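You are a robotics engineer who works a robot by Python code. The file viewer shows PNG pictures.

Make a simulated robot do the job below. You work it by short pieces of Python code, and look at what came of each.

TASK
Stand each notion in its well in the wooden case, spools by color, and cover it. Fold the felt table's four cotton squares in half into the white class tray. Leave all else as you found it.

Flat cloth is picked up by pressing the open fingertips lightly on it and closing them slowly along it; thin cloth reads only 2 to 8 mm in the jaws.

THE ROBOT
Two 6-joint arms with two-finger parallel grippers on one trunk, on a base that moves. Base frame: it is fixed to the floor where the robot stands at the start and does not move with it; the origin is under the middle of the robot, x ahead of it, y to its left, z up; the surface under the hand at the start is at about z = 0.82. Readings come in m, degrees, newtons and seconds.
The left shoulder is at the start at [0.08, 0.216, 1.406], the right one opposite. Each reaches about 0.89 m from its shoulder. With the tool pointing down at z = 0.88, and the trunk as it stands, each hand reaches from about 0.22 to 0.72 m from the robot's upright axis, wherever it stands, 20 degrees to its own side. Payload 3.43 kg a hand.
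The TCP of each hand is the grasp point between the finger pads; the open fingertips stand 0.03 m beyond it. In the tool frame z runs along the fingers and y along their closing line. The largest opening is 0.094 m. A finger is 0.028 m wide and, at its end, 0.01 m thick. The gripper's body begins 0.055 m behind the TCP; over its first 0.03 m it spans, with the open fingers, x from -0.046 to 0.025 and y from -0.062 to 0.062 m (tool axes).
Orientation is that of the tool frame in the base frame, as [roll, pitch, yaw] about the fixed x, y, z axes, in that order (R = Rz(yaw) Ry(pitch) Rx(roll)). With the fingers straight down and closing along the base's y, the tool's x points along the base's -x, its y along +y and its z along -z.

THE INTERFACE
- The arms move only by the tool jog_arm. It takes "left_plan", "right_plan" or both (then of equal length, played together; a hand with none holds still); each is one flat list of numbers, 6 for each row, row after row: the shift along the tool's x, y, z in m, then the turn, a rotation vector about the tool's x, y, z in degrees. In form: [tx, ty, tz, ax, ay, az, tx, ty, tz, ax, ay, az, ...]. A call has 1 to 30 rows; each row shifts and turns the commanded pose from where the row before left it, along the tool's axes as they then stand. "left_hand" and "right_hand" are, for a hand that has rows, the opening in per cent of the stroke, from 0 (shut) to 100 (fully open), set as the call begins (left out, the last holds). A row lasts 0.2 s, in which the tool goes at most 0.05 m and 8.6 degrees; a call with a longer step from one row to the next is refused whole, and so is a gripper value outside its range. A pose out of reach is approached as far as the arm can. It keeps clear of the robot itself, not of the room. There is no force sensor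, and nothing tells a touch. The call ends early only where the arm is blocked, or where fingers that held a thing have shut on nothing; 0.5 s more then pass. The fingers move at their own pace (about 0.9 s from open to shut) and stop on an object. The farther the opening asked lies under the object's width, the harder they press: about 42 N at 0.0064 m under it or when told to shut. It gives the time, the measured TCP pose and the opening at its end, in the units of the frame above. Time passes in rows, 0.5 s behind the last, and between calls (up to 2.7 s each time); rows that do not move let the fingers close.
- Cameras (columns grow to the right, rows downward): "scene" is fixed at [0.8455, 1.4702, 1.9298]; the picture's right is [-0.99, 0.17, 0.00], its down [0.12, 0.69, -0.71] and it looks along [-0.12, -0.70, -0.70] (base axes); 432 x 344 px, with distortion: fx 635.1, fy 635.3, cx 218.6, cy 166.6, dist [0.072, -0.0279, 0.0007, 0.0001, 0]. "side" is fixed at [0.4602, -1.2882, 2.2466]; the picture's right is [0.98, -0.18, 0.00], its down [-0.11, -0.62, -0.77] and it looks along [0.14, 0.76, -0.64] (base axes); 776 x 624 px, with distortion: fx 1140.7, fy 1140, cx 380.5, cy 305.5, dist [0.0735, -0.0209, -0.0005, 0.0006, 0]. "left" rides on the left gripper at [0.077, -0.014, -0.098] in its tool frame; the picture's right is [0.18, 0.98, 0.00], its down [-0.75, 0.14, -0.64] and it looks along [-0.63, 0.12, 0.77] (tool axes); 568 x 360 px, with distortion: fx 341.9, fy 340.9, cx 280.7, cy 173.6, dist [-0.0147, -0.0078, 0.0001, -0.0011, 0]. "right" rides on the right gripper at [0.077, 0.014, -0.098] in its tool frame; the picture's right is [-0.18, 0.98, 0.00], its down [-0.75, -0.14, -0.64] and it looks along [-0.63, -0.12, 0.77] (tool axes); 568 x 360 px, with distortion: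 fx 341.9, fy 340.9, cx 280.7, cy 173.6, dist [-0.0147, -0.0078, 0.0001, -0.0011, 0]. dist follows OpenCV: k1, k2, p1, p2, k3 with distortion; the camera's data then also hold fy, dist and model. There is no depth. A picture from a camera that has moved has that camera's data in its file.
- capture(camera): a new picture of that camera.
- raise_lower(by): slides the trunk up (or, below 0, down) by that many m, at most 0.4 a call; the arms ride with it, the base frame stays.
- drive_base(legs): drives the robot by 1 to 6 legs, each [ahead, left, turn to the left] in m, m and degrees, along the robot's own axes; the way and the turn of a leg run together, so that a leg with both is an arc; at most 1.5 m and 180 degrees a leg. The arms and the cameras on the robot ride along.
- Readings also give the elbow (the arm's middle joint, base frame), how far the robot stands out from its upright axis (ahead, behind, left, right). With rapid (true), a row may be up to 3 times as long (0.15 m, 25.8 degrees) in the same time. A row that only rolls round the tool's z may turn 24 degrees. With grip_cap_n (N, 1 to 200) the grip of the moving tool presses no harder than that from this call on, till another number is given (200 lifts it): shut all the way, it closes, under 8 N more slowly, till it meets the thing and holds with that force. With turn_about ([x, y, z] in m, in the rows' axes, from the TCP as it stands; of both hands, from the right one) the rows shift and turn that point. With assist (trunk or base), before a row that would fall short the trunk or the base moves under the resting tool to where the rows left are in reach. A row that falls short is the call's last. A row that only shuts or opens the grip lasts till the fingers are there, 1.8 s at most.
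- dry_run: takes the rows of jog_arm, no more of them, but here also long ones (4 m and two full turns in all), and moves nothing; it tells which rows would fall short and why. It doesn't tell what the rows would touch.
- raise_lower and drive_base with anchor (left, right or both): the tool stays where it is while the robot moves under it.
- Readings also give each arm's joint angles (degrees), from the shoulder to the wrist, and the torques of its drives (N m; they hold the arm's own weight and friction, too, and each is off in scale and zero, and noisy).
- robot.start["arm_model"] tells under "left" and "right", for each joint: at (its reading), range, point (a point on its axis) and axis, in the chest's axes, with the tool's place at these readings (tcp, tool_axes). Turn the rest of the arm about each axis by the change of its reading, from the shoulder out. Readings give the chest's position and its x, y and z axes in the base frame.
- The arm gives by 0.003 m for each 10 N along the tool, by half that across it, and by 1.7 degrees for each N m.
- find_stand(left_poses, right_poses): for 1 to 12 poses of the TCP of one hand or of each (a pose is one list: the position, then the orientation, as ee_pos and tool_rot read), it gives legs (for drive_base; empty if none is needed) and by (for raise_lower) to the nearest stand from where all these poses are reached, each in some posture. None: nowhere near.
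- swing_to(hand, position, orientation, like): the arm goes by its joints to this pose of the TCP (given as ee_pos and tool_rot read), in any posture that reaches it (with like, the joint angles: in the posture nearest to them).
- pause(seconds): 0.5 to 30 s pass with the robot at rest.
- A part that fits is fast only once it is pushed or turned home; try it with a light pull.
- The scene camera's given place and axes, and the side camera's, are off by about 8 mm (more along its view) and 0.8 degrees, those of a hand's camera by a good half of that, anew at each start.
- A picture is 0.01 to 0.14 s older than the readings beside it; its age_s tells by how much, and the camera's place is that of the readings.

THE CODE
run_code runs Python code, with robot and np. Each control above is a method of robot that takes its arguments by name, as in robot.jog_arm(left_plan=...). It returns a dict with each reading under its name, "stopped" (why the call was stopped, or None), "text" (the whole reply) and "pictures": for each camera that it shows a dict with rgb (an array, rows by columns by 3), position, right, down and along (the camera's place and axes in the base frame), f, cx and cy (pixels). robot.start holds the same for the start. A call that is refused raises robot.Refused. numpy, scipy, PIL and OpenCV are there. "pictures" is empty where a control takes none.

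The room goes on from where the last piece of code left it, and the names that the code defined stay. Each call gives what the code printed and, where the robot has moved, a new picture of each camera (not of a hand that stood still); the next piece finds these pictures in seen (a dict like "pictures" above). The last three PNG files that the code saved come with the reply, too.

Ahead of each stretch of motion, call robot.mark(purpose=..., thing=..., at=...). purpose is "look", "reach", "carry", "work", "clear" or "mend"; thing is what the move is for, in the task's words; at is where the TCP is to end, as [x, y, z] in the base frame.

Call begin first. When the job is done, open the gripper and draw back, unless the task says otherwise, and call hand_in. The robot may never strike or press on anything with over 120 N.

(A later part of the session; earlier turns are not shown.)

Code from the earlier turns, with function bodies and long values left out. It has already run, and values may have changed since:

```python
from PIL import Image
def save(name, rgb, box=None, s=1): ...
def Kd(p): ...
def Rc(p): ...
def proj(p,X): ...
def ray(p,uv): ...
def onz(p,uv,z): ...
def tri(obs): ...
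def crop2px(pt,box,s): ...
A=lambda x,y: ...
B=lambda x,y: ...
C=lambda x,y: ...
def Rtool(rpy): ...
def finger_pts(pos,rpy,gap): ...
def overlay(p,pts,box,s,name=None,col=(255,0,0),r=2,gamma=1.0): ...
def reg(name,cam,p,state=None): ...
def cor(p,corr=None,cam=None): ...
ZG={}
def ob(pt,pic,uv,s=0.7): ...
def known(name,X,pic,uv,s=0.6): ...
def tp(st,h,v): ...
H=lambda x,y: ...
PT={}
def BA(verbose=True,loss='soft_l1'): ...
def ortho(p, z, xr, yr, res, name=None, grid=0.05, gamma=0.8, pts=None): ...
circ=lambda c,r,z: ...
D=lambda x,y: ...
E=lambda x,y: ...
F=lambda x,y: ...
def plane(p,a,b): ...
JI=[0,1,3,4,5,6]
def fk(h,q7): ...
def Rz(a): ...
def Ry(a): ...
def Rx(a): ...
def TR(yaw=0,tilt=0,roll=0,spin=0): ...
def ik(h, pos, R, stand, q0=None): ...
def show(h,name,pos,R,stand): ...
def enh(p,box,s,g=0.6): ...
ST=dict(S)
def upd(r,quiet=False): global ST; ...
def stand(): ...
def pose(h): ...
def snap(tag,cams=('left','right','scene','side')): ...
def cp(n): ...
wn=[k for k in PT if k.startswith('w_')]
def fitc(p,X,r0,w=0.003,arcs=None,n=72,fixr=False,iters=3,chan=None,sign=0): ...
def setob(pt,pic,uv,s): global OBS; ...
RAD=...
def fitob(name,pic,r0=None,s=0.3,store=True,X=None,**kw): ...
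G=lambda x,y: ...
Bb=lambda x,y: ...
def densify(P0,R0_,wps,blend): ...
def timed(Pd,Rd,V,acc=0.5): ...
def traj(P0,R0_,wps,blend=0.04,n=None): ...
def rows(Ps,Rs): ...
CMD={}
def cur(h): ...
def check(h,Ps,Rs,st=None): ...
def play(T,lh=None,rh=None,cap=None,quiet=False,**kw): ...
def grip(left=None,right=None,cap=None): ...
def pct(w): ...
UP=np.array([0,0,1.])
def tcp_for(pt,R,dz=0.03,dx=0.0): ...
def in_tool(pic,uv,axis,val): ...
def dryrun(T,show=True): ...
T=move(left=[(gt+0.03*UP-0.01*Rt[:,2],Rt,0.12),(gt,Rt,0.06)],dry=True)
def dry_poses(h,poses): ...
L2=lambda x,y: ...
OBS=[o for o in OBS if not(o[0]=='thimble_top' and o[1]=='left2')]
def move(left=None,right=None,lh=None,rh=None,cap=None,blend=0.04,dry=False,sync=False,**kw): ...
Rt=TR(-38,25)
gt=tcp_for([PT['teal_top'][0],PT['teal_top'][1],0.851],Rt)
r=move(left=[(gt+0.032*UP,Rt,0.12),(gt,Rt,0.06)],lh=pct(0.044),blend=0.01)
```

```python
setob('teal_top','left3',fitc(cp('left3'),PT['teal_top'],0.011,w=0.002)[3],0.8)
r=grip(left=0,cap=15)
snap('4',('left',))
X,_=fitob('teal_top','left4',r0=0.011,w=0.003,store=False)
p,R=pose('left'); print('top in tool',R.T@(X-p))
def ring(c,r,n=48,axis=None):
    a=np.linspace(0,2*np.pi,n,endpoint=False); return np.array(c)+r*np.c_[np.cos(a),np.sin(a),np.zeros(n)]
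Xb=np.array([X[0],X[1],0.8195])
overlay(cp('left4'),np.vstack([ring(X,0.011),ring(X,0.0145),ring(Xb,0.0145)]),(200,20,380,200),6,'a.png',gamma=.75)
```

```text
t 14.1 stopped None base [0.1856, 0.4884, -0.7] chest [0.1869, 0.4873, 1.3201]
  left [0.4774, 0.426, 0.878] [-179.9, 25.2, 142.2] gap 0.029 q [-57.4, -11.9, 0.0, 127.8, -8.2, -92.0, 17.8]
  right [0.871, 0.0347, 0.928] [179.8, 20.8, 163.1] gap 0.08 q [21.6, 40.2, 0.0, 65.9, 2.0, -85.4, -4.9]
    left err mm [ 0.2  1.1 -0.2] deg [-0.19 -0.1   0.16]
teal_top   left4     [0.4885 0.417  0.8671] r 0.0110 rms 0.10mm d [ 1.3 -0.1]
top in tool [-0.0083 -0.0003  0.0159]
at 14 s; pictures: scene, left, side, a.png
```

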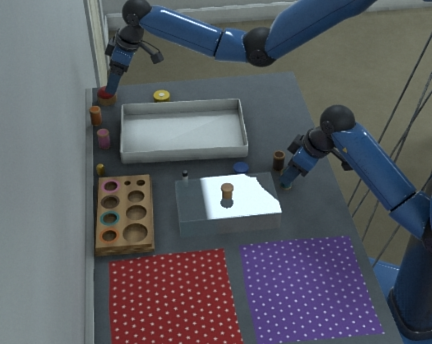

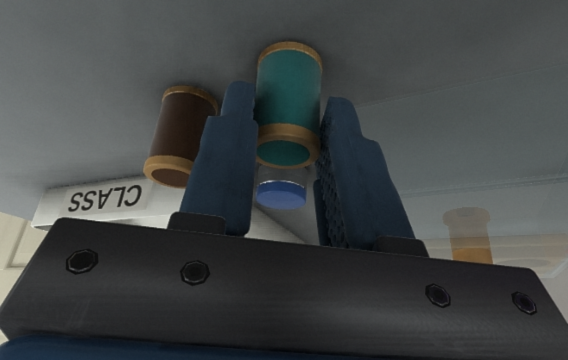

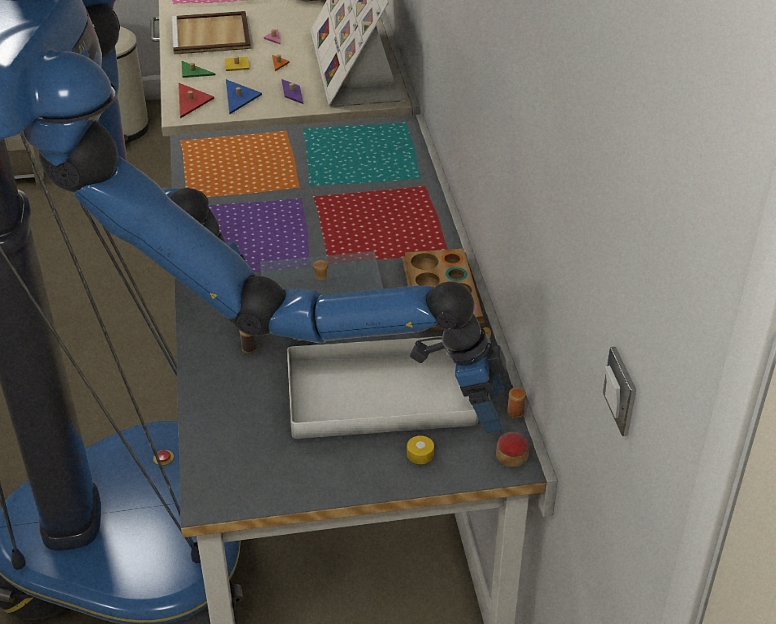

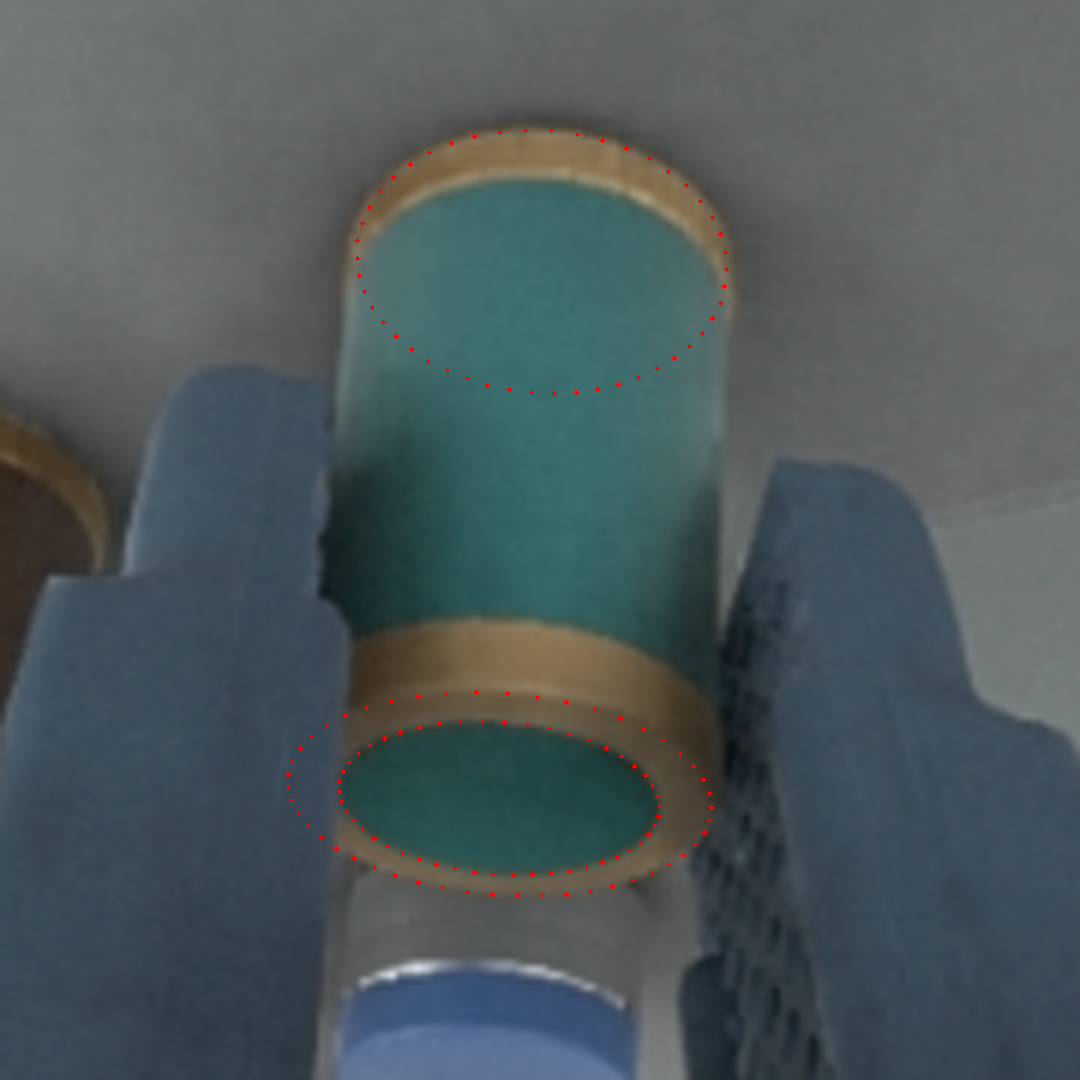

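```python
ZT=0.8195; ZC=0.8435
HELD={}
def hold(h,Xb):
    p,R=pose(h); HELD[h]=(R.T@(np.array(Xb)-p),R.copy(),R.T@UP)
def place_pose(h,bottom,dyaw):
    b,R,_=HELD[h]; R2=Rz(dyaw)@R; return np.array(bottom)-R2@b,R2
hold('left',Xb); HT=0.0477
W=PT['w_teal']
p1,R1=place_pose('left',[Xb[0]+0.003,Xb[1]-0.002,0.897],0)
p2,R2=place_pose('left',[0.70,0.405,0.897],10)
p3,R3=place_pose('left',[W[0]-0.004,W[1],0.895],20)
p4,R4=place_pose('left',[W[0],W[1],ZC+0.016],20)
robot.mark(purpose='carry',thing='teal spool',at=[float(x) for x in place_pose('left',[W[0],W[1],ZC-0.011],20)[0]])
r=move(left=[(p1,R1,0.15),(p2,R2),(p3,R3),(p4,R4,0.08)],blend=0.035)
snap('5',('left','scene','side'))
p,R=pose('left'); B_=p+R@HELD['left'][0]; print('bottom',B_,'axis',R@HELD['left'][2])
overlay(cp('left5'),np.vstack([ring(B_+HT*UP,0.011),ring(B_,0.0145),ring(W,0.0158),ring(W,0.022)]+[ring(PT[k],RAD[k]) for k in wn]),(130,0,450,200),4.5,'a.png',gamma=.75)
```

```text
left: 16 rows, ik err 0.0000, lowest elbow [0.27 0.7  0.96] q min [ -57.  -12.   61.   -8. -107.    1.] max [-19.  41. 135.  -0. -77.  18.] max step 9.0
t 17.7 stopped None base [0.1856, 0.4884, -0.7] chest [0.1874, 0.4872, 1.3201]
  left [0.9039, 0.4857, 0.9175] [-179.8, 25.3, 162.1] gap 0.029 q [-18.6, 41.0, 0.0, 61.4, -0.3, -77.2, 1.0]
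  right [0.8714, 0.0347, 0.9276] [179.8, 20.8, 163.1] gap 0.08 q [21.6, 40.2, 0.0, 65.9, 2.0, -85.4, -4.9]
    left err mm [-0.3  2.6 -0.5] deg [-0.12 -0.07 -0.14]
bottom [0.9175 0.4809 0.859 ] axis [-0.0012  0.002   1.    ]
at 18 s; pictures: scene, left, side, a.png
```

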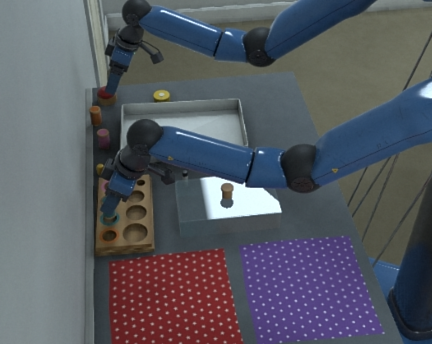

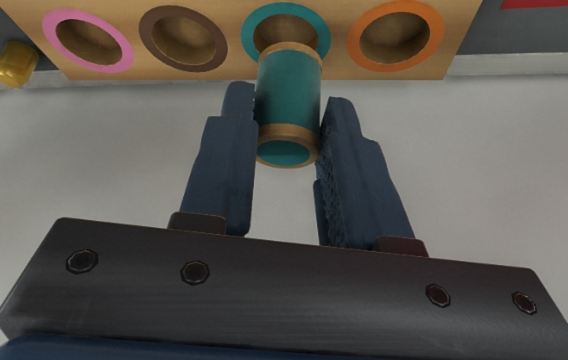

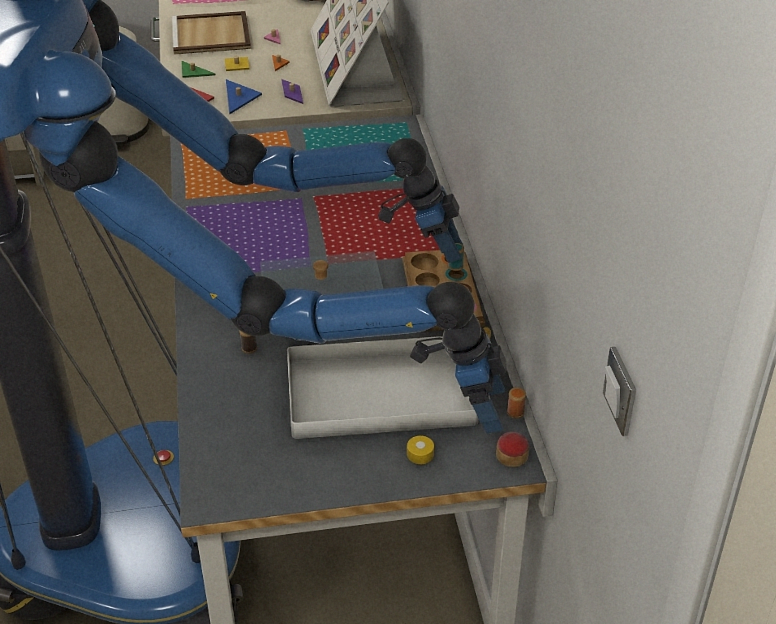

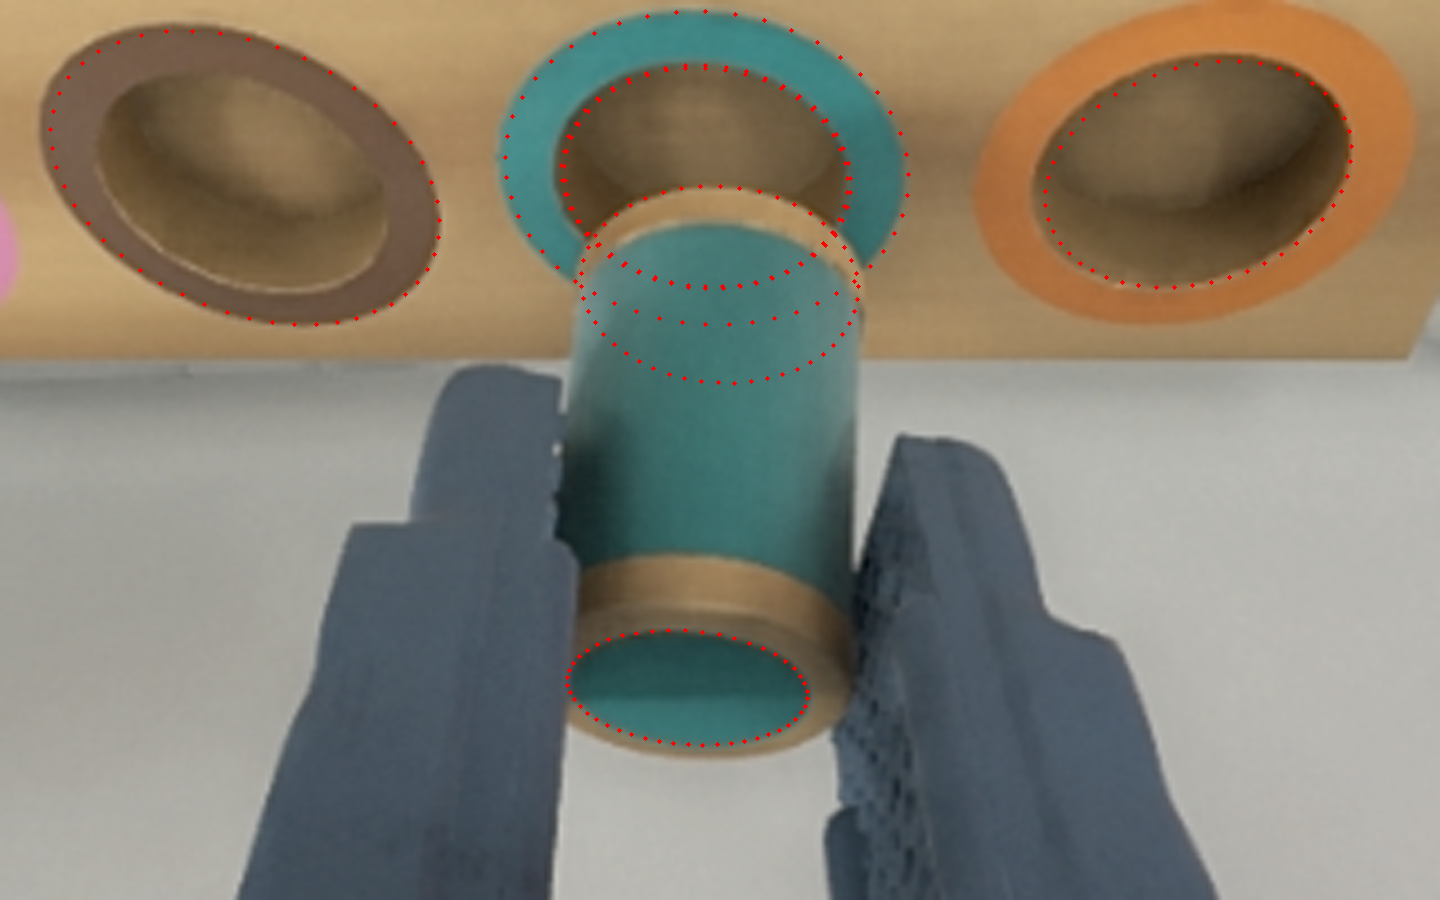

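```python
def cur(h): return pose(h)
Xw,_=fitob('w_teal','left5',r0=0.0163,w=0.002,arcs=[(50,270)],s=0.5)
Xw2,_=fitob('w_teal','left5',r0=0.0222,w=0.002,arcs=[(40,280)],store=False)
fitob('w_brown','left5',r0=0.0222,w=0.002,s=0.5); fitob('w_orange','left5',r0=0.0163,w=0.002,s=0.5); fitob('w_pink','left5',r0=0.0163,w=0.002,s=0.6)
Xs,_=fitob('bottom','left5',X=B_+0.001*UP,r0=0.015,w=0.0015,arcs=[(90,235)],store=False,fixr=True)
Xt,_=fitob('top','left5',X=B_+HT*UP,r0=0.011,w=0.0015,store=False)
sol=BA()
print({k:PT[k] for k in wn})
```

```text
w_teal     left5     [0.9176 0.4778 0.8435] r 0.0161 rms 0.06mm d [-0.2 -0.6]
w_teal     left5     [0.9176 0.4778 0.8435] r 0.0221 rms 0.05mm d [-0.1 -0.6]
w_brown    left5     [0.9144 0.4261 0.8435] r 0.0221 rms 0.07mm d [-0.4 -0.5]
w_orange   left5     [0.9205 0.5297 0.8435] r 0.0160 rms 0.08mm d [-0.6 -0.9]
w_pink     left5     [0.9111 0.3744 0.8435] r 0.0160 rms 0.08mm d [-0.3 -0.2]
bottom     left5     [0.9172 0.4812 0.86  ] r 0.0150 rms 0.05mm d [-0.3  0.3]
top        left5     [0.9177 0.4811 0.9067] r 0.0111 rms 0.08mm d [0.2 0.2]
scene [ 9.1  4.  -8.2] [-1.   -0.11  0.33]
side [ 2.9 -5.3  7.1] [-0.05  0.41 -0.01]
left [-2.9  0.6  1.5] [ 0.41 -0.09 -0.45]
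right [ 0.7 -1.6  2.5] [-0.17  0.23  0.34]
{'case': 0.8433, 'cover': 0.8732, 'spool': 0.8673, 'table': 0.8194}
  res l1 left0 [-1.  -2.2]
  res l2 left0 [ 1.6 -1.4]
  res l4 left0 [-0.6 -3.2]
  res r1 right0 [2.2 1. ]
  res r2 right0 [-1.7 -0.6]
  res r3 right0 [-0.7  2.1]
{'w_big': array([0.8638, 0.5304, 0.8433]), 'w_brown': array([0.9146, 0.426 , 0.8434]), 'w_mid': array([0.8571, 0.4697, 0.8433]), 'w_orange': array([0.9209, 0.5298, 0.8433]), 'w_pink': array([0.9113, 0.3742, 0.8433]), 'w_small': array([0.8538, 0.4178, 0.8433]), 'w_teal': array([0.9177, 0.4779, 0.8434]), 'w_thim': array([0.8391, 0.3738, 0.8433]), 'w_tube': array([0.871 , 0.3697, 0.8433])}
at 18 s; pictures: none, as the robot has not moved
```

```python
p,R=pose('left')
r=move(left=[(p+np.array([0.0003,-0.0033,-0.0125]),R,0.04)])
snap('6',('left',))
p,R=pose('left'); B_=p+R@HELD['left'][0]; print('bottom',B_)
Xw,_=fitob('w_teal','left6',r0=0.0221,w=0.002,arcs=[(60,265)],store=False,fixr=True)
fitob('w_brown','left6',r0=0.0221,w=0.002,store=False); fitob('w_orange','left6',r0=0.016,w=0.002,store=False)
Xs,_=fitob('bottom','left6',X=B_+0.001*UP,r0=0.015,w=0.001,arcs=[(90,235)],store=False,fixr=True)
overlay(cp('left6'),np.vstack([ring(B_,0.0145),ring(W,0.016),ring(W,0.022)]),(200,0,380,130),7,'a.png',gamma=.75)
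```

```text
left: 2 rows, ik err 0.0001, lowest elbow [0.52 0.62 1.07] q min [-19.  41.  59.  -0. -77.   1.] max [-19.  41.  61.  -0. -75.   1.] max step 1.0
t 18.4 stopped None base [0.1856, 0.4884, -0.7] chest [0.1873, 0.4872, 1.3201]
  left [0.9048, 0.4816, 0.9055] [-179.9, 25.3, 162.1] gap 0.029 q [-18.9, 41.2, 0.0, 58.9, -0.5, -74.7, 1.4]
  right [0.8713, 0.0347, 0.9277] [179.8, 20.8, 163.1] gap 0.08 q [21.6, 40.2, 0.0, 65.9, 2.0, -85.4, -4.9]
    left err mm [ 0.6 -0.8  0.5] deg [ 0.09 -0.03  0.04]
bottom [0.9184 0.4769 0.847 ]
w_teal     left6     [0.918  0.4774 0.8434] r 0.0221 rms 0.05mm d [ 0.3 -0.4]
w_brown    left6     [0.9148 0.4256 0.8434] r 0.0221 rms 0.05mm d [ 0.2 -0.4]
w_orange   left6     [0.9209 0.5293 0.8433] r 0.0160 rms 0.08mm d [ 0.1 -0.5]
bottom     left6     [0.9181 0.4772 0.848 ] r 0.0150 rms 0.06mm d [-0.3  0.3]
at 18 s; pictures: scene, left, side, a.png
```

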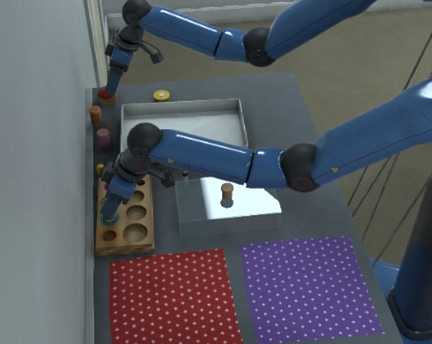

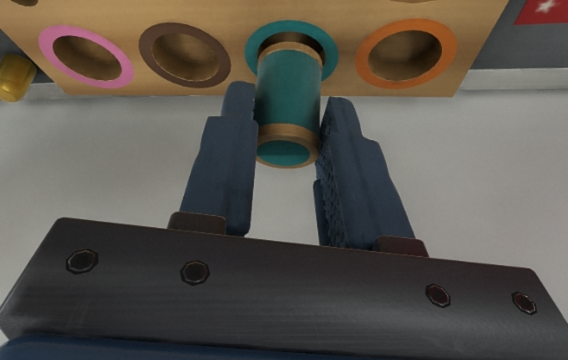

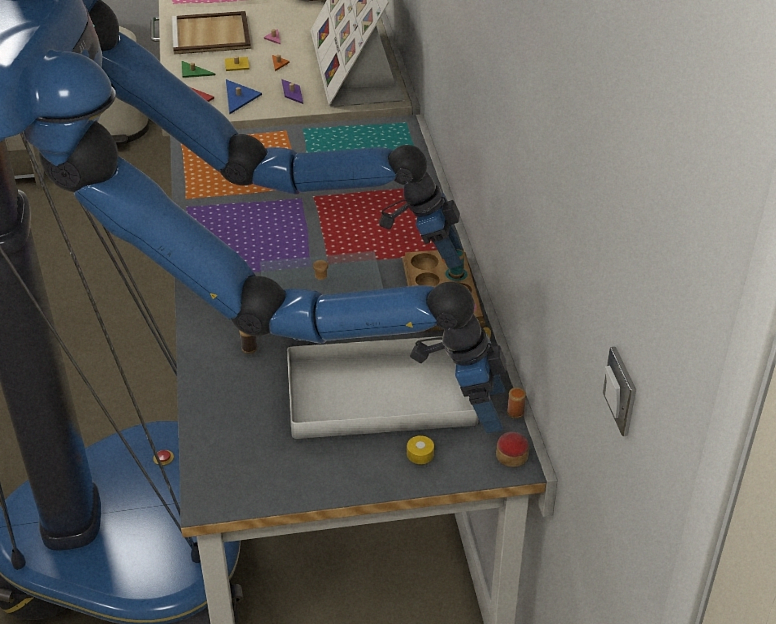

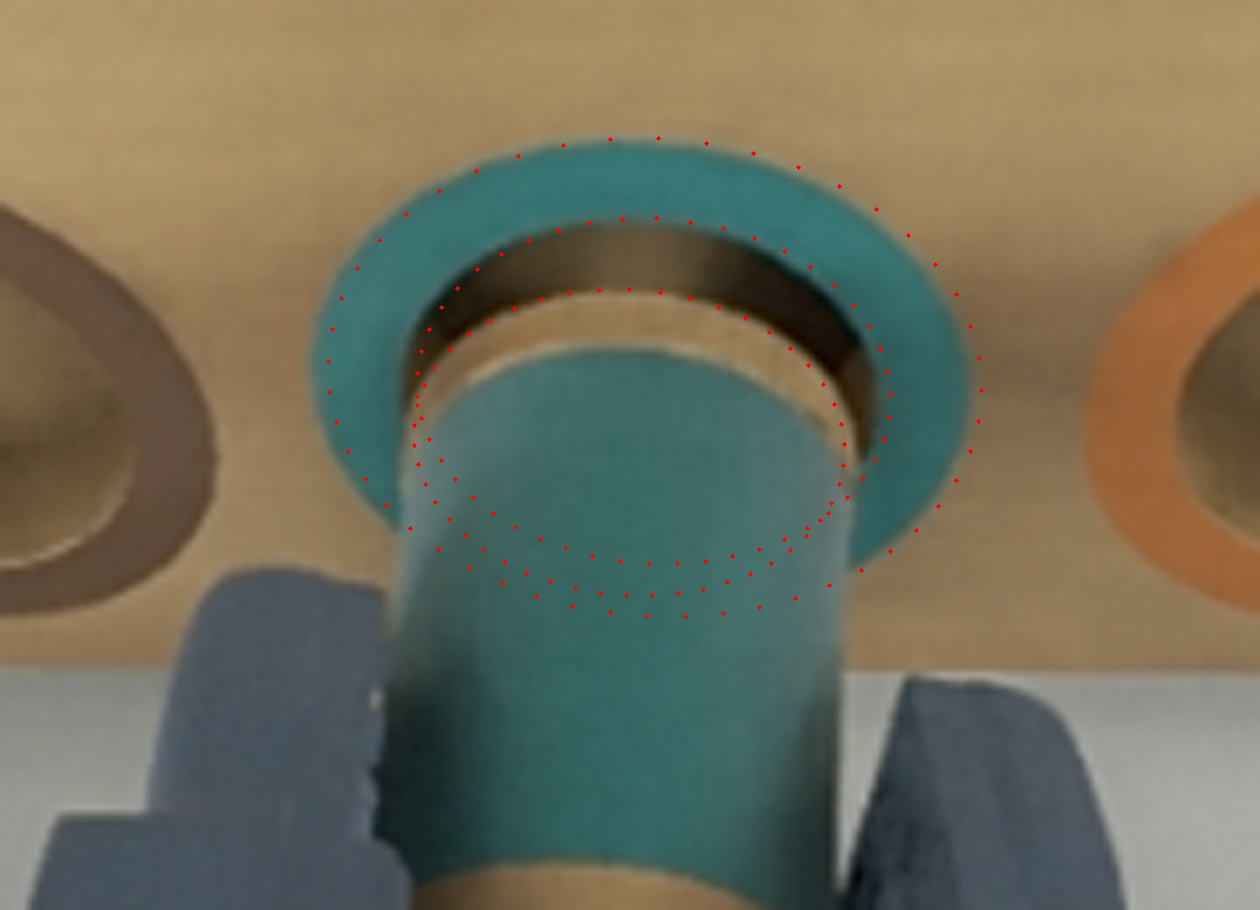

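```python
def depth_on_wall(pic,uv,c,r):
    p=cp(pic); o=p['position']; v=ray(p,uv)[0]; d=o[:2]-c[:2]
    a=v[:2]@v[:2]; b=2*d@v[:2]; cc=d@d-r*r; t=(-b+np.sqrt(b*b-4*a*cc))/(2*a); return (o+t*v)[2]
L5=lambda x,y: crop2px((x,y),(130,0),4.5)
print(depth_on_wall('left5',L5(285,217),PT['w_brown'],0.016),depth_on_wall('left5',L5(1150,209),PT['w_orange'],0.016))
p,R=pose('left')
r=move(left=[(p+np.array([-0.0001,0.0002,0.8322-B_[2]]),R,0.025)])
snap('7',('left',))
p,R=pose('left'); B_=p+R@HELD['left'][0]; print('bottom',B_, ST['left_joint torques'])
Xt,_=fitob('top','left7',X=B_+HT*UP,r0=0.011,w=0.002,store=False)
fitob('w_brown','left7',r0=0.0221,w=0.002,store=False);
```

```text
0.8313823811310526 0.831197073033736
left: 3 rows, ik err 0.0000, lowest elbow [0.52 0.61 1.07] q min [-19.  41.  56.  -0. -75.   1.] max [-19.  41.  59.  -0. -72.   1.] max step 1.0
t 19.3 stopped None base [0.1856, 0.4884, -0.7] chest [0.1872, 0.4872, 1.3201]
  left [0.9038, 0.4826, 0.8902] [-179.9, 25.3, 162.1] gap 0.029 q [-18.9, 40.9, 0.0, 56.7, -0.4, -72.4, 1.3]
  right [0.8712, 0.0347, 0.9278] [179.8, 20.8, 163.1] gap 0.08 q [21.6, 40.2, 0.0, 65.9, 2.0, -85.4, -4.9]
    left err mm [-0.9  0.8 -0.5] deg [-0. -0. -0.]
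bottom [0.9174 0.4779 0.8317] [0.04, 24.59, -0.62, 6.78, 0.26, 0.32, -0.2]
top        left7     [0.9177 0.4779 0.8794] r 0.0111 rms 0.08mm d [0.2 0. ]
w_brown    left7     [0.9134 0.4267 0.8434] r 0.0219 rms 0.07mm d [-1.2  0.7]
at 19 s; pictures: scene, left, side
```

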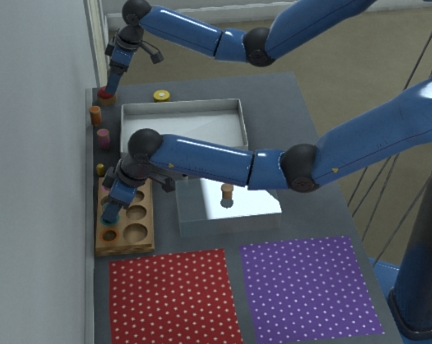

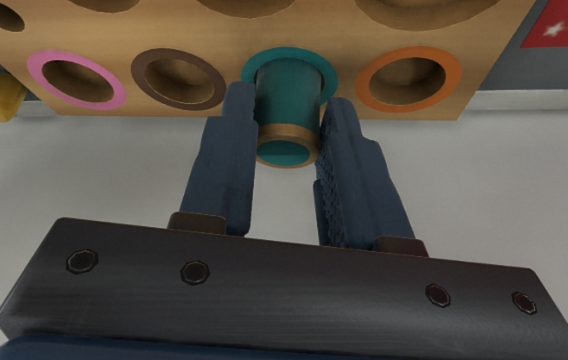

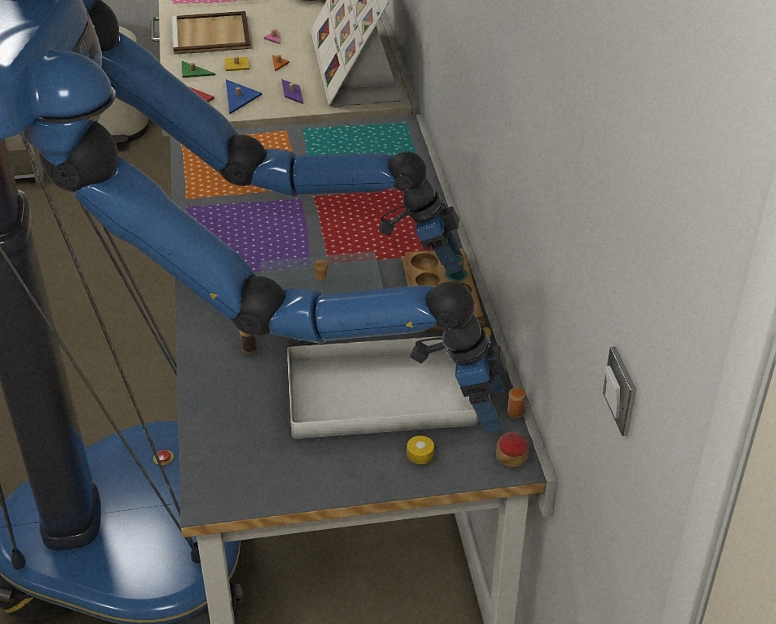

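```python
ZF=0.8313
p,R=pose('left')
robot.mark(purpose='clear',thing='teal spool',at=[float(x) for x in p+0.05*UP])
r=grip(left=pct(0.044))
Rb=TR(-62,26); gb=tcp_for([PT['brown_top'][0],PT['brown_top'][1],0.851],Rb)
robot.mark(purpose='reach',thing='brown spool',at=[float(x) for x in gb])
r=move(left=[(p+np.array([-0.012,0.004,0.06]),R,0.12),(np.array([0.68,0.41,0.955]),TR(-38,25)),(gb+0.06*UP,Rb),(gb,Rb,0.07)],blend=0.035)
snap('8',('left',))
X,_=fitob('brown_top','left8',r0=0.011,w=0.003,store=False)
p,R=pose('left'); print('top in tool',R.T@(X-p))
```

```text
t 20.1 stopped None base [0.1856, 0.4884, -0.7] chest [0.1871, 0.4872, 1.3201]
  left [0.9045, 0.4825, 0.8904] [-179.8, 25.3, 162.1] gap 0.0439 q [-18.8, 41.0, 0.0, 56.5, -0.4, -72.2, 1.3]
  right [0.8712, 0.0347, 0.9278] [179.8, 20.8, 163.1] gap 0.08 q [21.6, 40.2, 0.0, 65.9, 2.0, -85.4, -4.9]
    left err mm [ 0.7 -0.1  0.2] deg [-0.09  0.03 -0.04]
left: 17 rows, ik err 0.0000, lowest elbow [0.27 0.69 0.96] q min [ -56.   -4.   56.   -0. -102.   -6.] max [-19.  41. 126.   3. -72.   1.] max step 9.0
t 24.0 stopped None base [0.1856, 0.4884, -0.7] chest [0.187, 0.4872, 1.3201]
  left [0.4854, 0.3627, 0.8785] [-180.0, 25.7, 118.5] gap 0.0439 q [-55.9, -3.7, 0.0, 120.0, 2.2, -90.7, -4.7]
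  right [0.8711, 0.0347, 0.9279] [179.8, 20.8, 163.1] gap 0.08 q [21.6, 40.2, 0.0, 65.9, 2.0, -85.4, -4.9]
    left err mm [ 0.5 -2.   0.5] deg [0.26 0.14 0.5 ]
brown_top  left8     [0.4914 0.3531 0.8674] r 0.0111 rms 0.01mm d [ 0.3 -0. ]
top in tool [-0.0054  0.0007  0.0149]
at 24 s; pictures: scene, left, side
```

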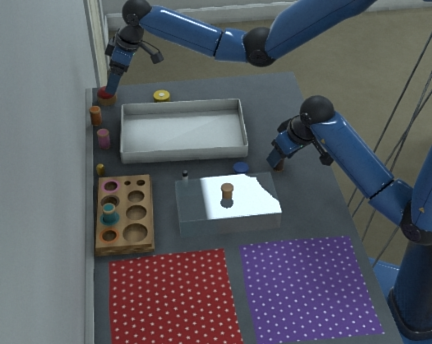

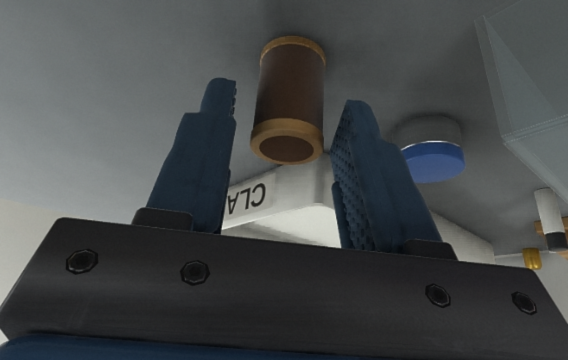

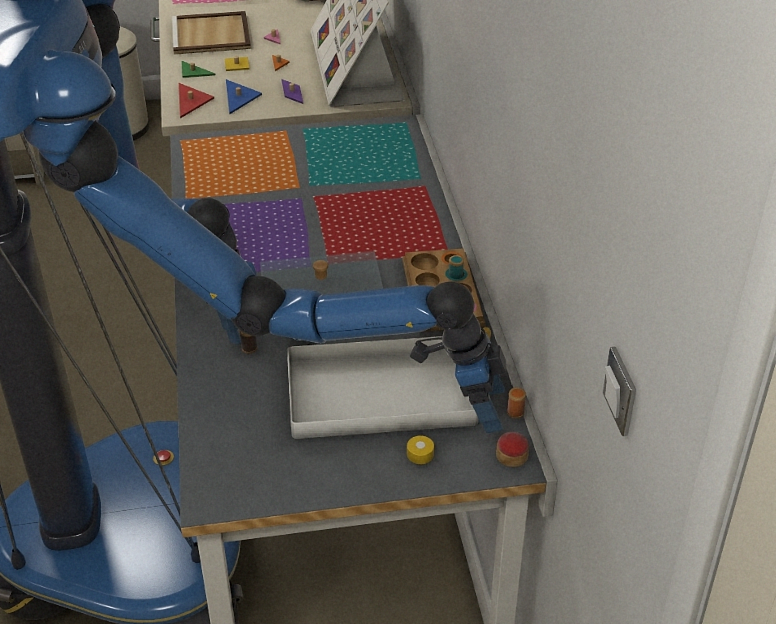

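```python
setob('brown_top','left8',fitc(cp('left8'),PT['brown_top'],0.011,w=0.002)[3],1.0)
fitob('jar_top','left8',r0=0.0187,w=0.003,s=0.8,arcs=[(-150,60)])
r=grip(left=0,cap=15)
snap('9',('left',))
X,_=fitob('brown_top','left9',r0=0.011,w=0.003,store=False)
Xb=np.array([X[0],X[1],ZT]); hold('left',Xb)
W=PT['w_brown']
p1,R1=place_pose('left',[Xb[0]+0.004,Xb[1],0.893],0)
p2,R2=place_pose('left',[0.70,0.385,0.895],22)
p3,R3=place_pose('left',[W[0]-0.004,W[1]-0.001,0.895],42)
p4,R4=place_pose('left',[W[0],W[1],ZC+0.008],42)
robot.mark(purpose='carry',thing='brown spool',at=[float(x) for x in place_pose('left',[W[0],W[1],ZF],42)[0]])
r=move(left=[(p1,R1,0.15),(p2,R2),(p3,R3),(p4,R4,0.07)],blend=0.03)
snap('10',('left',))
p,R=pose('left'); B_=p+R@HELD['left'][0]; print('bottom',B_,'axis',R@HELD['left'][2])
Xw,_=fitob('w_brown','left10',r0=0.0221,w=0.003,arcs=[(55,265)],store=False,fixr=True)
Xw2,_=fitob('w_brown','left10',X=Xw,r0=0.016,w=0.0015,arcs=[(70,250)],store=False,fixr=True)
Xs,_=fitob('bottom','left10',X=B_+0.001*UP,r0=0.015,w=0.001,arcs=[(90,235)],store=False,fixr=True)
Xt,_=fitob('top','left10',X=B_+HT*UP,r0=0.011,w=0.0015,store=False)
overlay(cp('left10'),np.vstack([ring(B_,0.0145),ring(Xw,0.016),ring(Xw,0.022)]),(200,0,400,130),6,'a.png',gamma=.75)
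```

```text
jar_top    left8     [0.5919 0.3594 0.8444] r 0.0175 rms 0.21mm d [2.8 0.2]
t 25.8 stopped None base [0.1856, 0.4884, -0.7] chest [0.187, 0.4872, 1.3201]
  left [0.4855, 0.3622, 0.8792] [-179.9, 25.6, 118.4] gap 0.0288 q [-55.9, -3.6, 0.0, 120.0, 2.4, -90.9, -4.8]
  right [0.8711, 0.0347, 0.9279] [179.8, 20.8, 163.1] gap 0.08 q [21.6, 40.2, 0.0, 65.9, 2.0, -85.4, -4.9]
    left err mm [ 0.1 -0.5  0.7] deg [ 0.04  0.13 -0.14]
brown_top  left9     [0.4917 0.3509 0.8674] r 0.0112 rms 0.11mm d [ 0.6 -2.2]
left: 16 rows, ik err 0.0000, lowest elbow [0.28 0.69 0.96] q min [ -56.   -4.   53.   -2. -104.   -5.] max [-23.  45. 127.   3. -72.   4.] max step 10.0
t 29.4 stopped None base [0.1856, 0.4884, -0.7] chest [0.1873, 0.4872, 1.3201]
  left [0.9024, 0.4302, 0.9117] [-179.8, 25.6, 160.2] gap 0.0288 q [-23.3, 44.8, 0.0, 53.2, -1.5, -72.4, 3.9]
  right [0.8713, 0.0347, 0.9277] [179.8, 20.8, 163.1] gap 0.08 q [21.6, 40.2, 0.0, 65.9, 2.0, -85.4, -4.9]
    left err mm [-0.1 -0.1  0.5] deg [-0.08  0.03 -0.24]
bottom [0.9145 0.4258 0.852 ] axis [0.0005 0.0015 1.    ]
w_brown    left10    [0.9141 0.426  0.8434] r 0.0221 rms 0.01mm d [-0.5 -0. ]
w_brown    left10    [0.9139 0.4261 0.8434] r 0.0160 rms 0.06mm d [-0.2  0.1]
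bottom     left10    [0.9141 0.426  0.853 ] r 0.0150 rms 0.07mm d [-0.4  0.2]
top        left10    [0.9151 0.4255 0.8997] r 0.0112 rms 0.06mm d [ 0.6 -0.3]
at 29 s; pictures: scene, left, side, a.png
```

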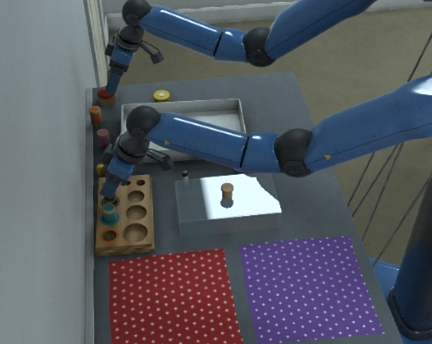

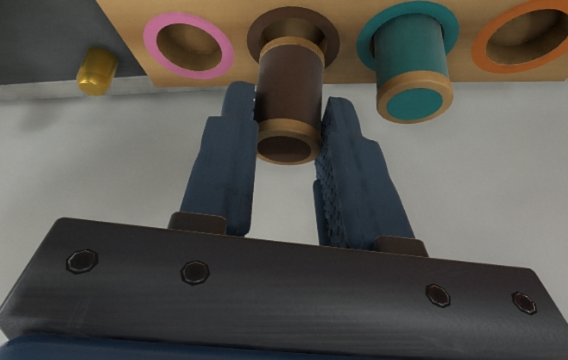

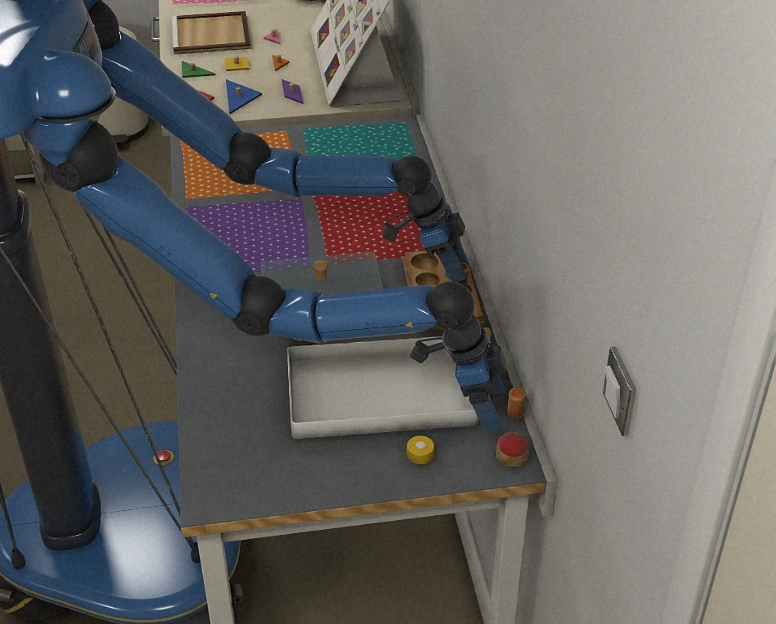

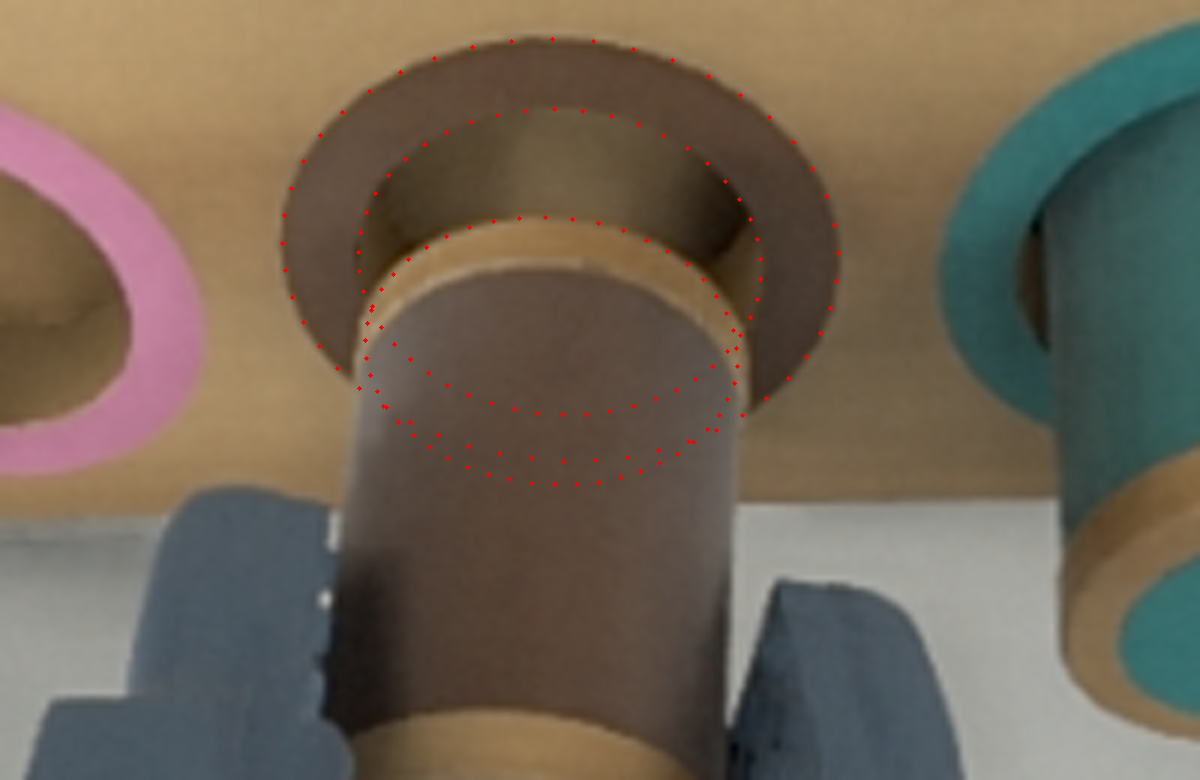

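```python
OBS=[o for o in OBS if not(o[0]=='jar_top' and o[1]=='left8')]
p,R=pose('left')
r=move(left=[(p+np.array([-0.0001,0.0001,0.8322-B_[2]]),R,0.03)])
snap('11',('left',))
p,R=pose('left'); B_=p+R@HELD['left'][0]; print('bottom',B_)
Xt,_=fitob('top','left11',X=B_+HT*UP,r0=0.011,w=0.002,store=False)
J=PT['jar_top']
i1=overlay(cp('left8'),np.vstack([ring(J,0.018),ring([J[0],J[1],ZT],0.018)]),(380,100,480,200),7,gamma=.75)
i2=overlay(cp('left4'),np.vstack([ring(J,0.018),ring([J[0],J[1],ZT],0.018)]),(230,130,330,230),7,gamma=.75)
Image.fromarray(np.hstack([i1,i2])).save('a.png')
```

```text
left: 4 rows, ik err 0.0001, lowest elbow [0.53 0.59 1.09] q min [-23.  45.  50.  -2. -72.   4.] max [-23.  45.  53.  -2. -69.   4.] max step 1.0
t 30.6 stopped None base [0.1857, 0.4884, -0.7] chest [0.1875, 0.4872, 1.3201]
  left [0.9025, 0.4301, 0.8915] [-179.8, 25.8, 160.2] gap 0.0288 q [-23.3, 44.7, 0.0, 49.7, -1.6, -68.7, 4.1]
  right [0.8714, 0.0347, 0.9276] [179.8, 20.8, 163.1] gap 0.08 q [21.6, 40.2, 0.0, 65.9, 2.0, -85.4, -4.9]
    left err mm [ 0.2 -0.2 -0.4] deg [-0.07 -0.19  0.  ]
bottom [0.9148 0.4256 0.8318]
top        left11    [0.9152 0.4254 0.8795] r 0.0113 rms 0.07mm d [ 0.5 -0.2]
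at 31 s; pictures: scene, left, side, a.png
```

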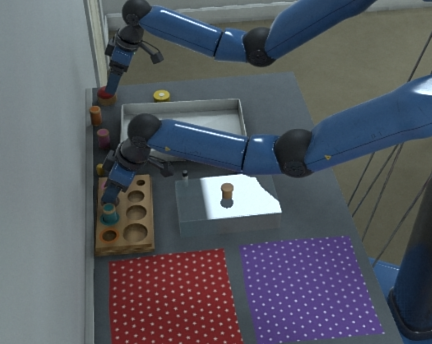

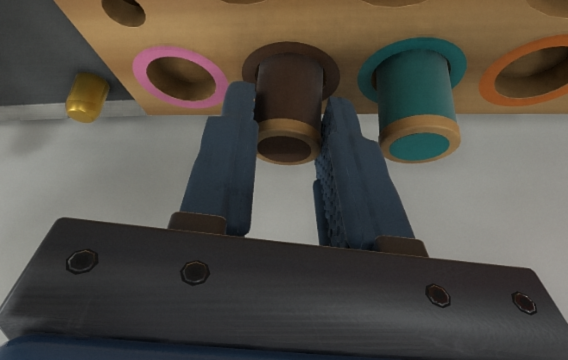

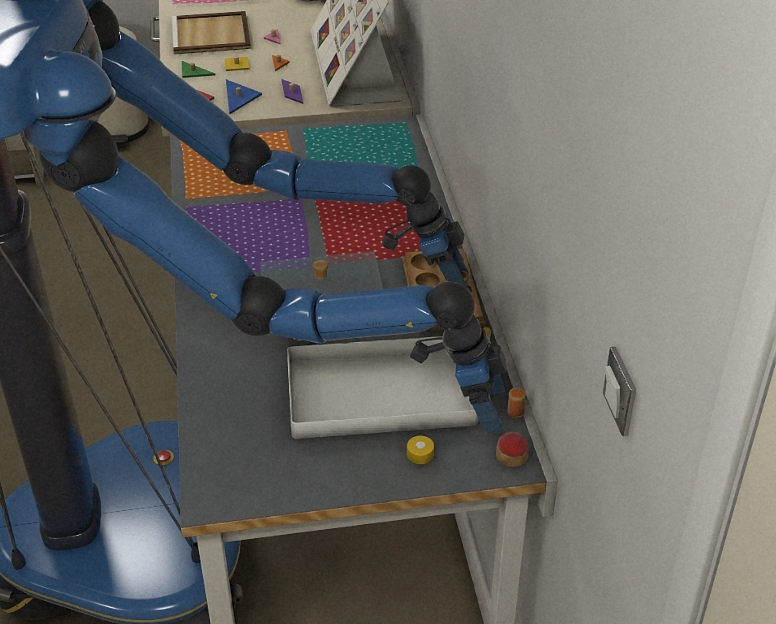

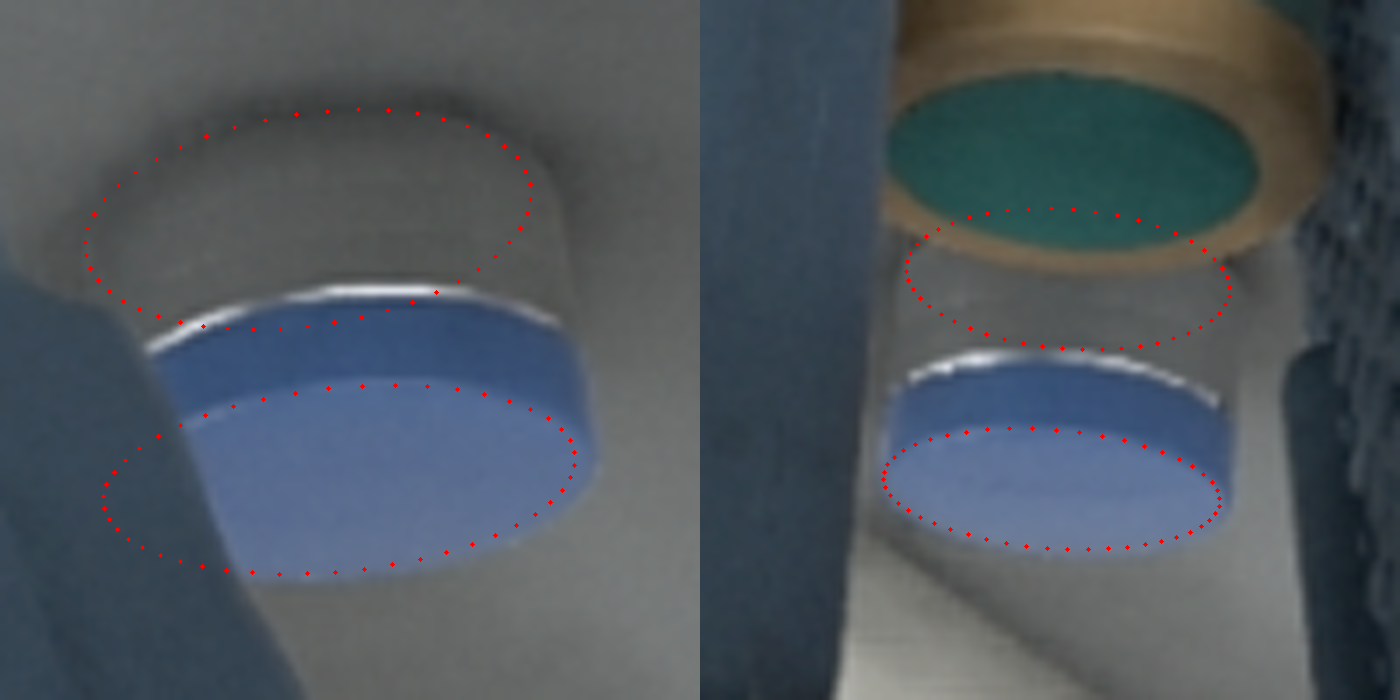

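```python
p,R=pose('left')
robot.mark(purpose='clear',thing='brown spool',at=[float(x) for x in p+0.05*UP])
r=grip(left=pct(0.036))
Rj=TR(-42,18); gj=tcp_for([0.5895,0.3597,0.8365],Rj,dx=0.001)
robot.mark(purpose='reach',thing='blue-lidded jar',at=[float(x) for x in gj])
pu=p+np.array([-0.008,0.003,0.04])
T=move(left=[(pu,R,0.12),(np.array([0.75,0.39,0.94]),TR(-30,22)),(gj+0.062*UP,Rj),(gj,Rj,0.07)],blend=0.025,dry=True)
def split(T,k):
    return {h:(P_[:k+1],R_[:k+1]) for h,(P_,R_) in T.items()},{h:(P_[k:],R_[k:]) for h,(P_,R_) in T.items()}
print(T['left'][0])
```

```text
t 31.3 stopped None base [0.1856, 0.4884, -0.7] chest [0.1868, 0.4872, 1.3201]
  left [0.9019, 0.43, 0.8918] [-179.8, 25.8, 160.2] gap 0.0359 q [-23.4, 44.7, 0.0, 49.8, -1.6, -68.7, 4.1]
  right [0.871, 0.0347, 0.928] [179.8, 20.8, 163.1] gap 0.08 q [21.6, 40.2, 0.0, 65.9, 2.0, -85.4, -4.9]
    left err mm [-0.6 -0.1  0.3] deg [0. 0. 0.]
left: 15 rows, ik err 0.0000, lowest elbow [0.33 0.63 0.97] q min [ -47.    9.   50.   -2. -105.    3.] max [-23.  45. 110.  -1. -69.   5.] max step 9.0
every row is in reach
[[0.9019 0.43   0.8918]
 [0.8993 0.4311 0.9059]
 [0.8906 0.4312 0.9259]
 [0.8615 0.4233 0.9334]
 [0.8221 0.4115 0.9358]
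 [0.7828 0.3998 0.9381]
 [0.743  0.3894 0.9391]
 [0.7025 0.3829 0.9364]
 [0.6619 0.3769 0.9333]
 [0.6217 0.371  0.9303]
 [0.5941 0.3669 0.9253]
 [0.5852 0.3656 0.9145]
 [0.5833 0.3653 0.9016]
 [0.5833 0.3653 0.8885]
 [0.5833 0.3653 0.8754]
 [0.5833 0.3653 0.8653]]
at 31 s; pictures: scene, left, side
```

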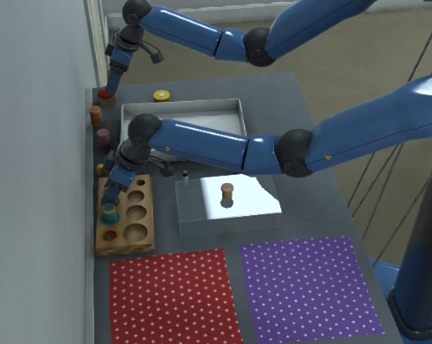

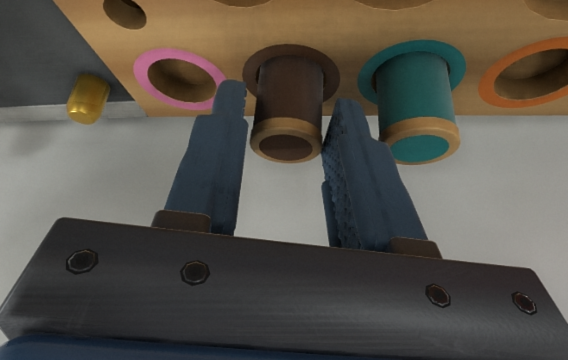

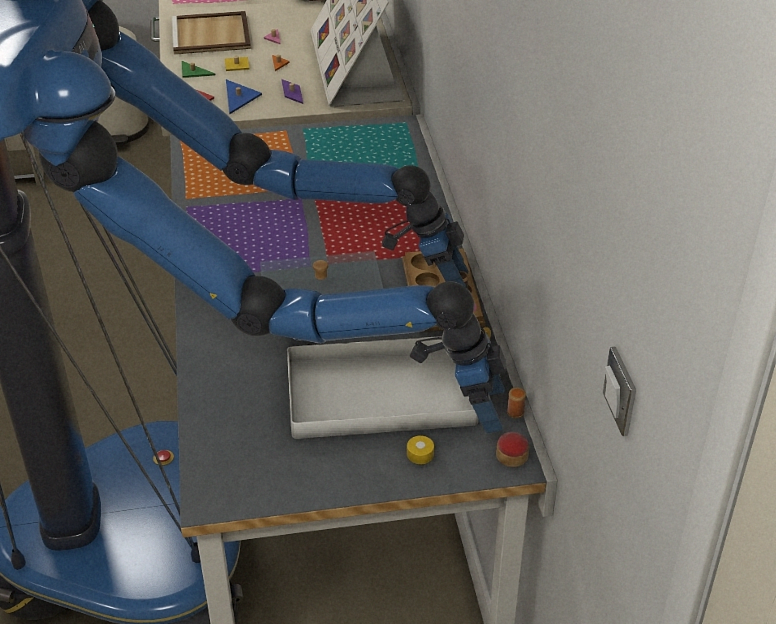

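```python
r=move(left=[(pu,R,0.15)],quiet=True)
robot.mark(purpose='reach',thing='blue-lidded jar',at=[float(x) for x in gj])
r=move(left=[(np.array([0.75,0.39,0.938]),TR(-30,22)),(gj+0.062*UP,Rj),(gj,Rj,0.07)],blend=0.03,lh=pct(0.051))
snap('12',('left',))
X,_=fitob('jar_top','left12',r0=0.019,w=0.003,store=False,arcs=[(-130,50)])
p,R=pose('left'); print('top in tool',R.T@(X-p))
overlay(cp('left12'),np.vstack([ring(X,0.019),ring([X[0],X[1],ZT],0.019)]),(180,20,400,200),5,'a.png',gamma=.75)
```

```text
left: 3 rows, ik err 0.0000, lowest elbow [0.52 0.59 1.08] q min [-23.  43.  50.  -2. -77.   4.] max [-23.  45.  60.  -2. -69.   4.] max step 5.0
    left err mm [ 0.  -0.2  0.3] deg [0. 0. 0.]
left: 13 rows, ik err 0.0000, lowest elbow [0.33 0.63 0.97] q min [ -47.    9.   60.   -2. -105.    3.] max [-23.  43. 110.  -1. -77.   5.] max step 9.0
t 35.3 stopped None base [0.1856, 0.4884, -0.7] chest [0.1871, 0.4872, 1.3201]
  left [0.5839, 0.3641, 0.8652] [-180.0, 17.8, 138.3] gap 0.0508 q [-47.5, 9.1, 0.0, 104.3, -1.9, -95.7, 5.7]
  right [0.8712, 0.0347, 0.9278] [179.8, 20.8, 163.1] gap 0.08 q [21.6, 40.2, 0.0, 65.9, 2.0, -85.4, -4.9]
    left err mm [ 0.6 -1.2 -0.1] deg [0.13 0.15 0.3 ]
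jar_top    left12    [0.5895 0.3592 0.8444] r 0.0185 rms 0.10mm d [0.3 0. ]
top in tool [-0.0007  0.0001  0.022 ]
at 35 s; pictures: scene, left, side, a.png
```

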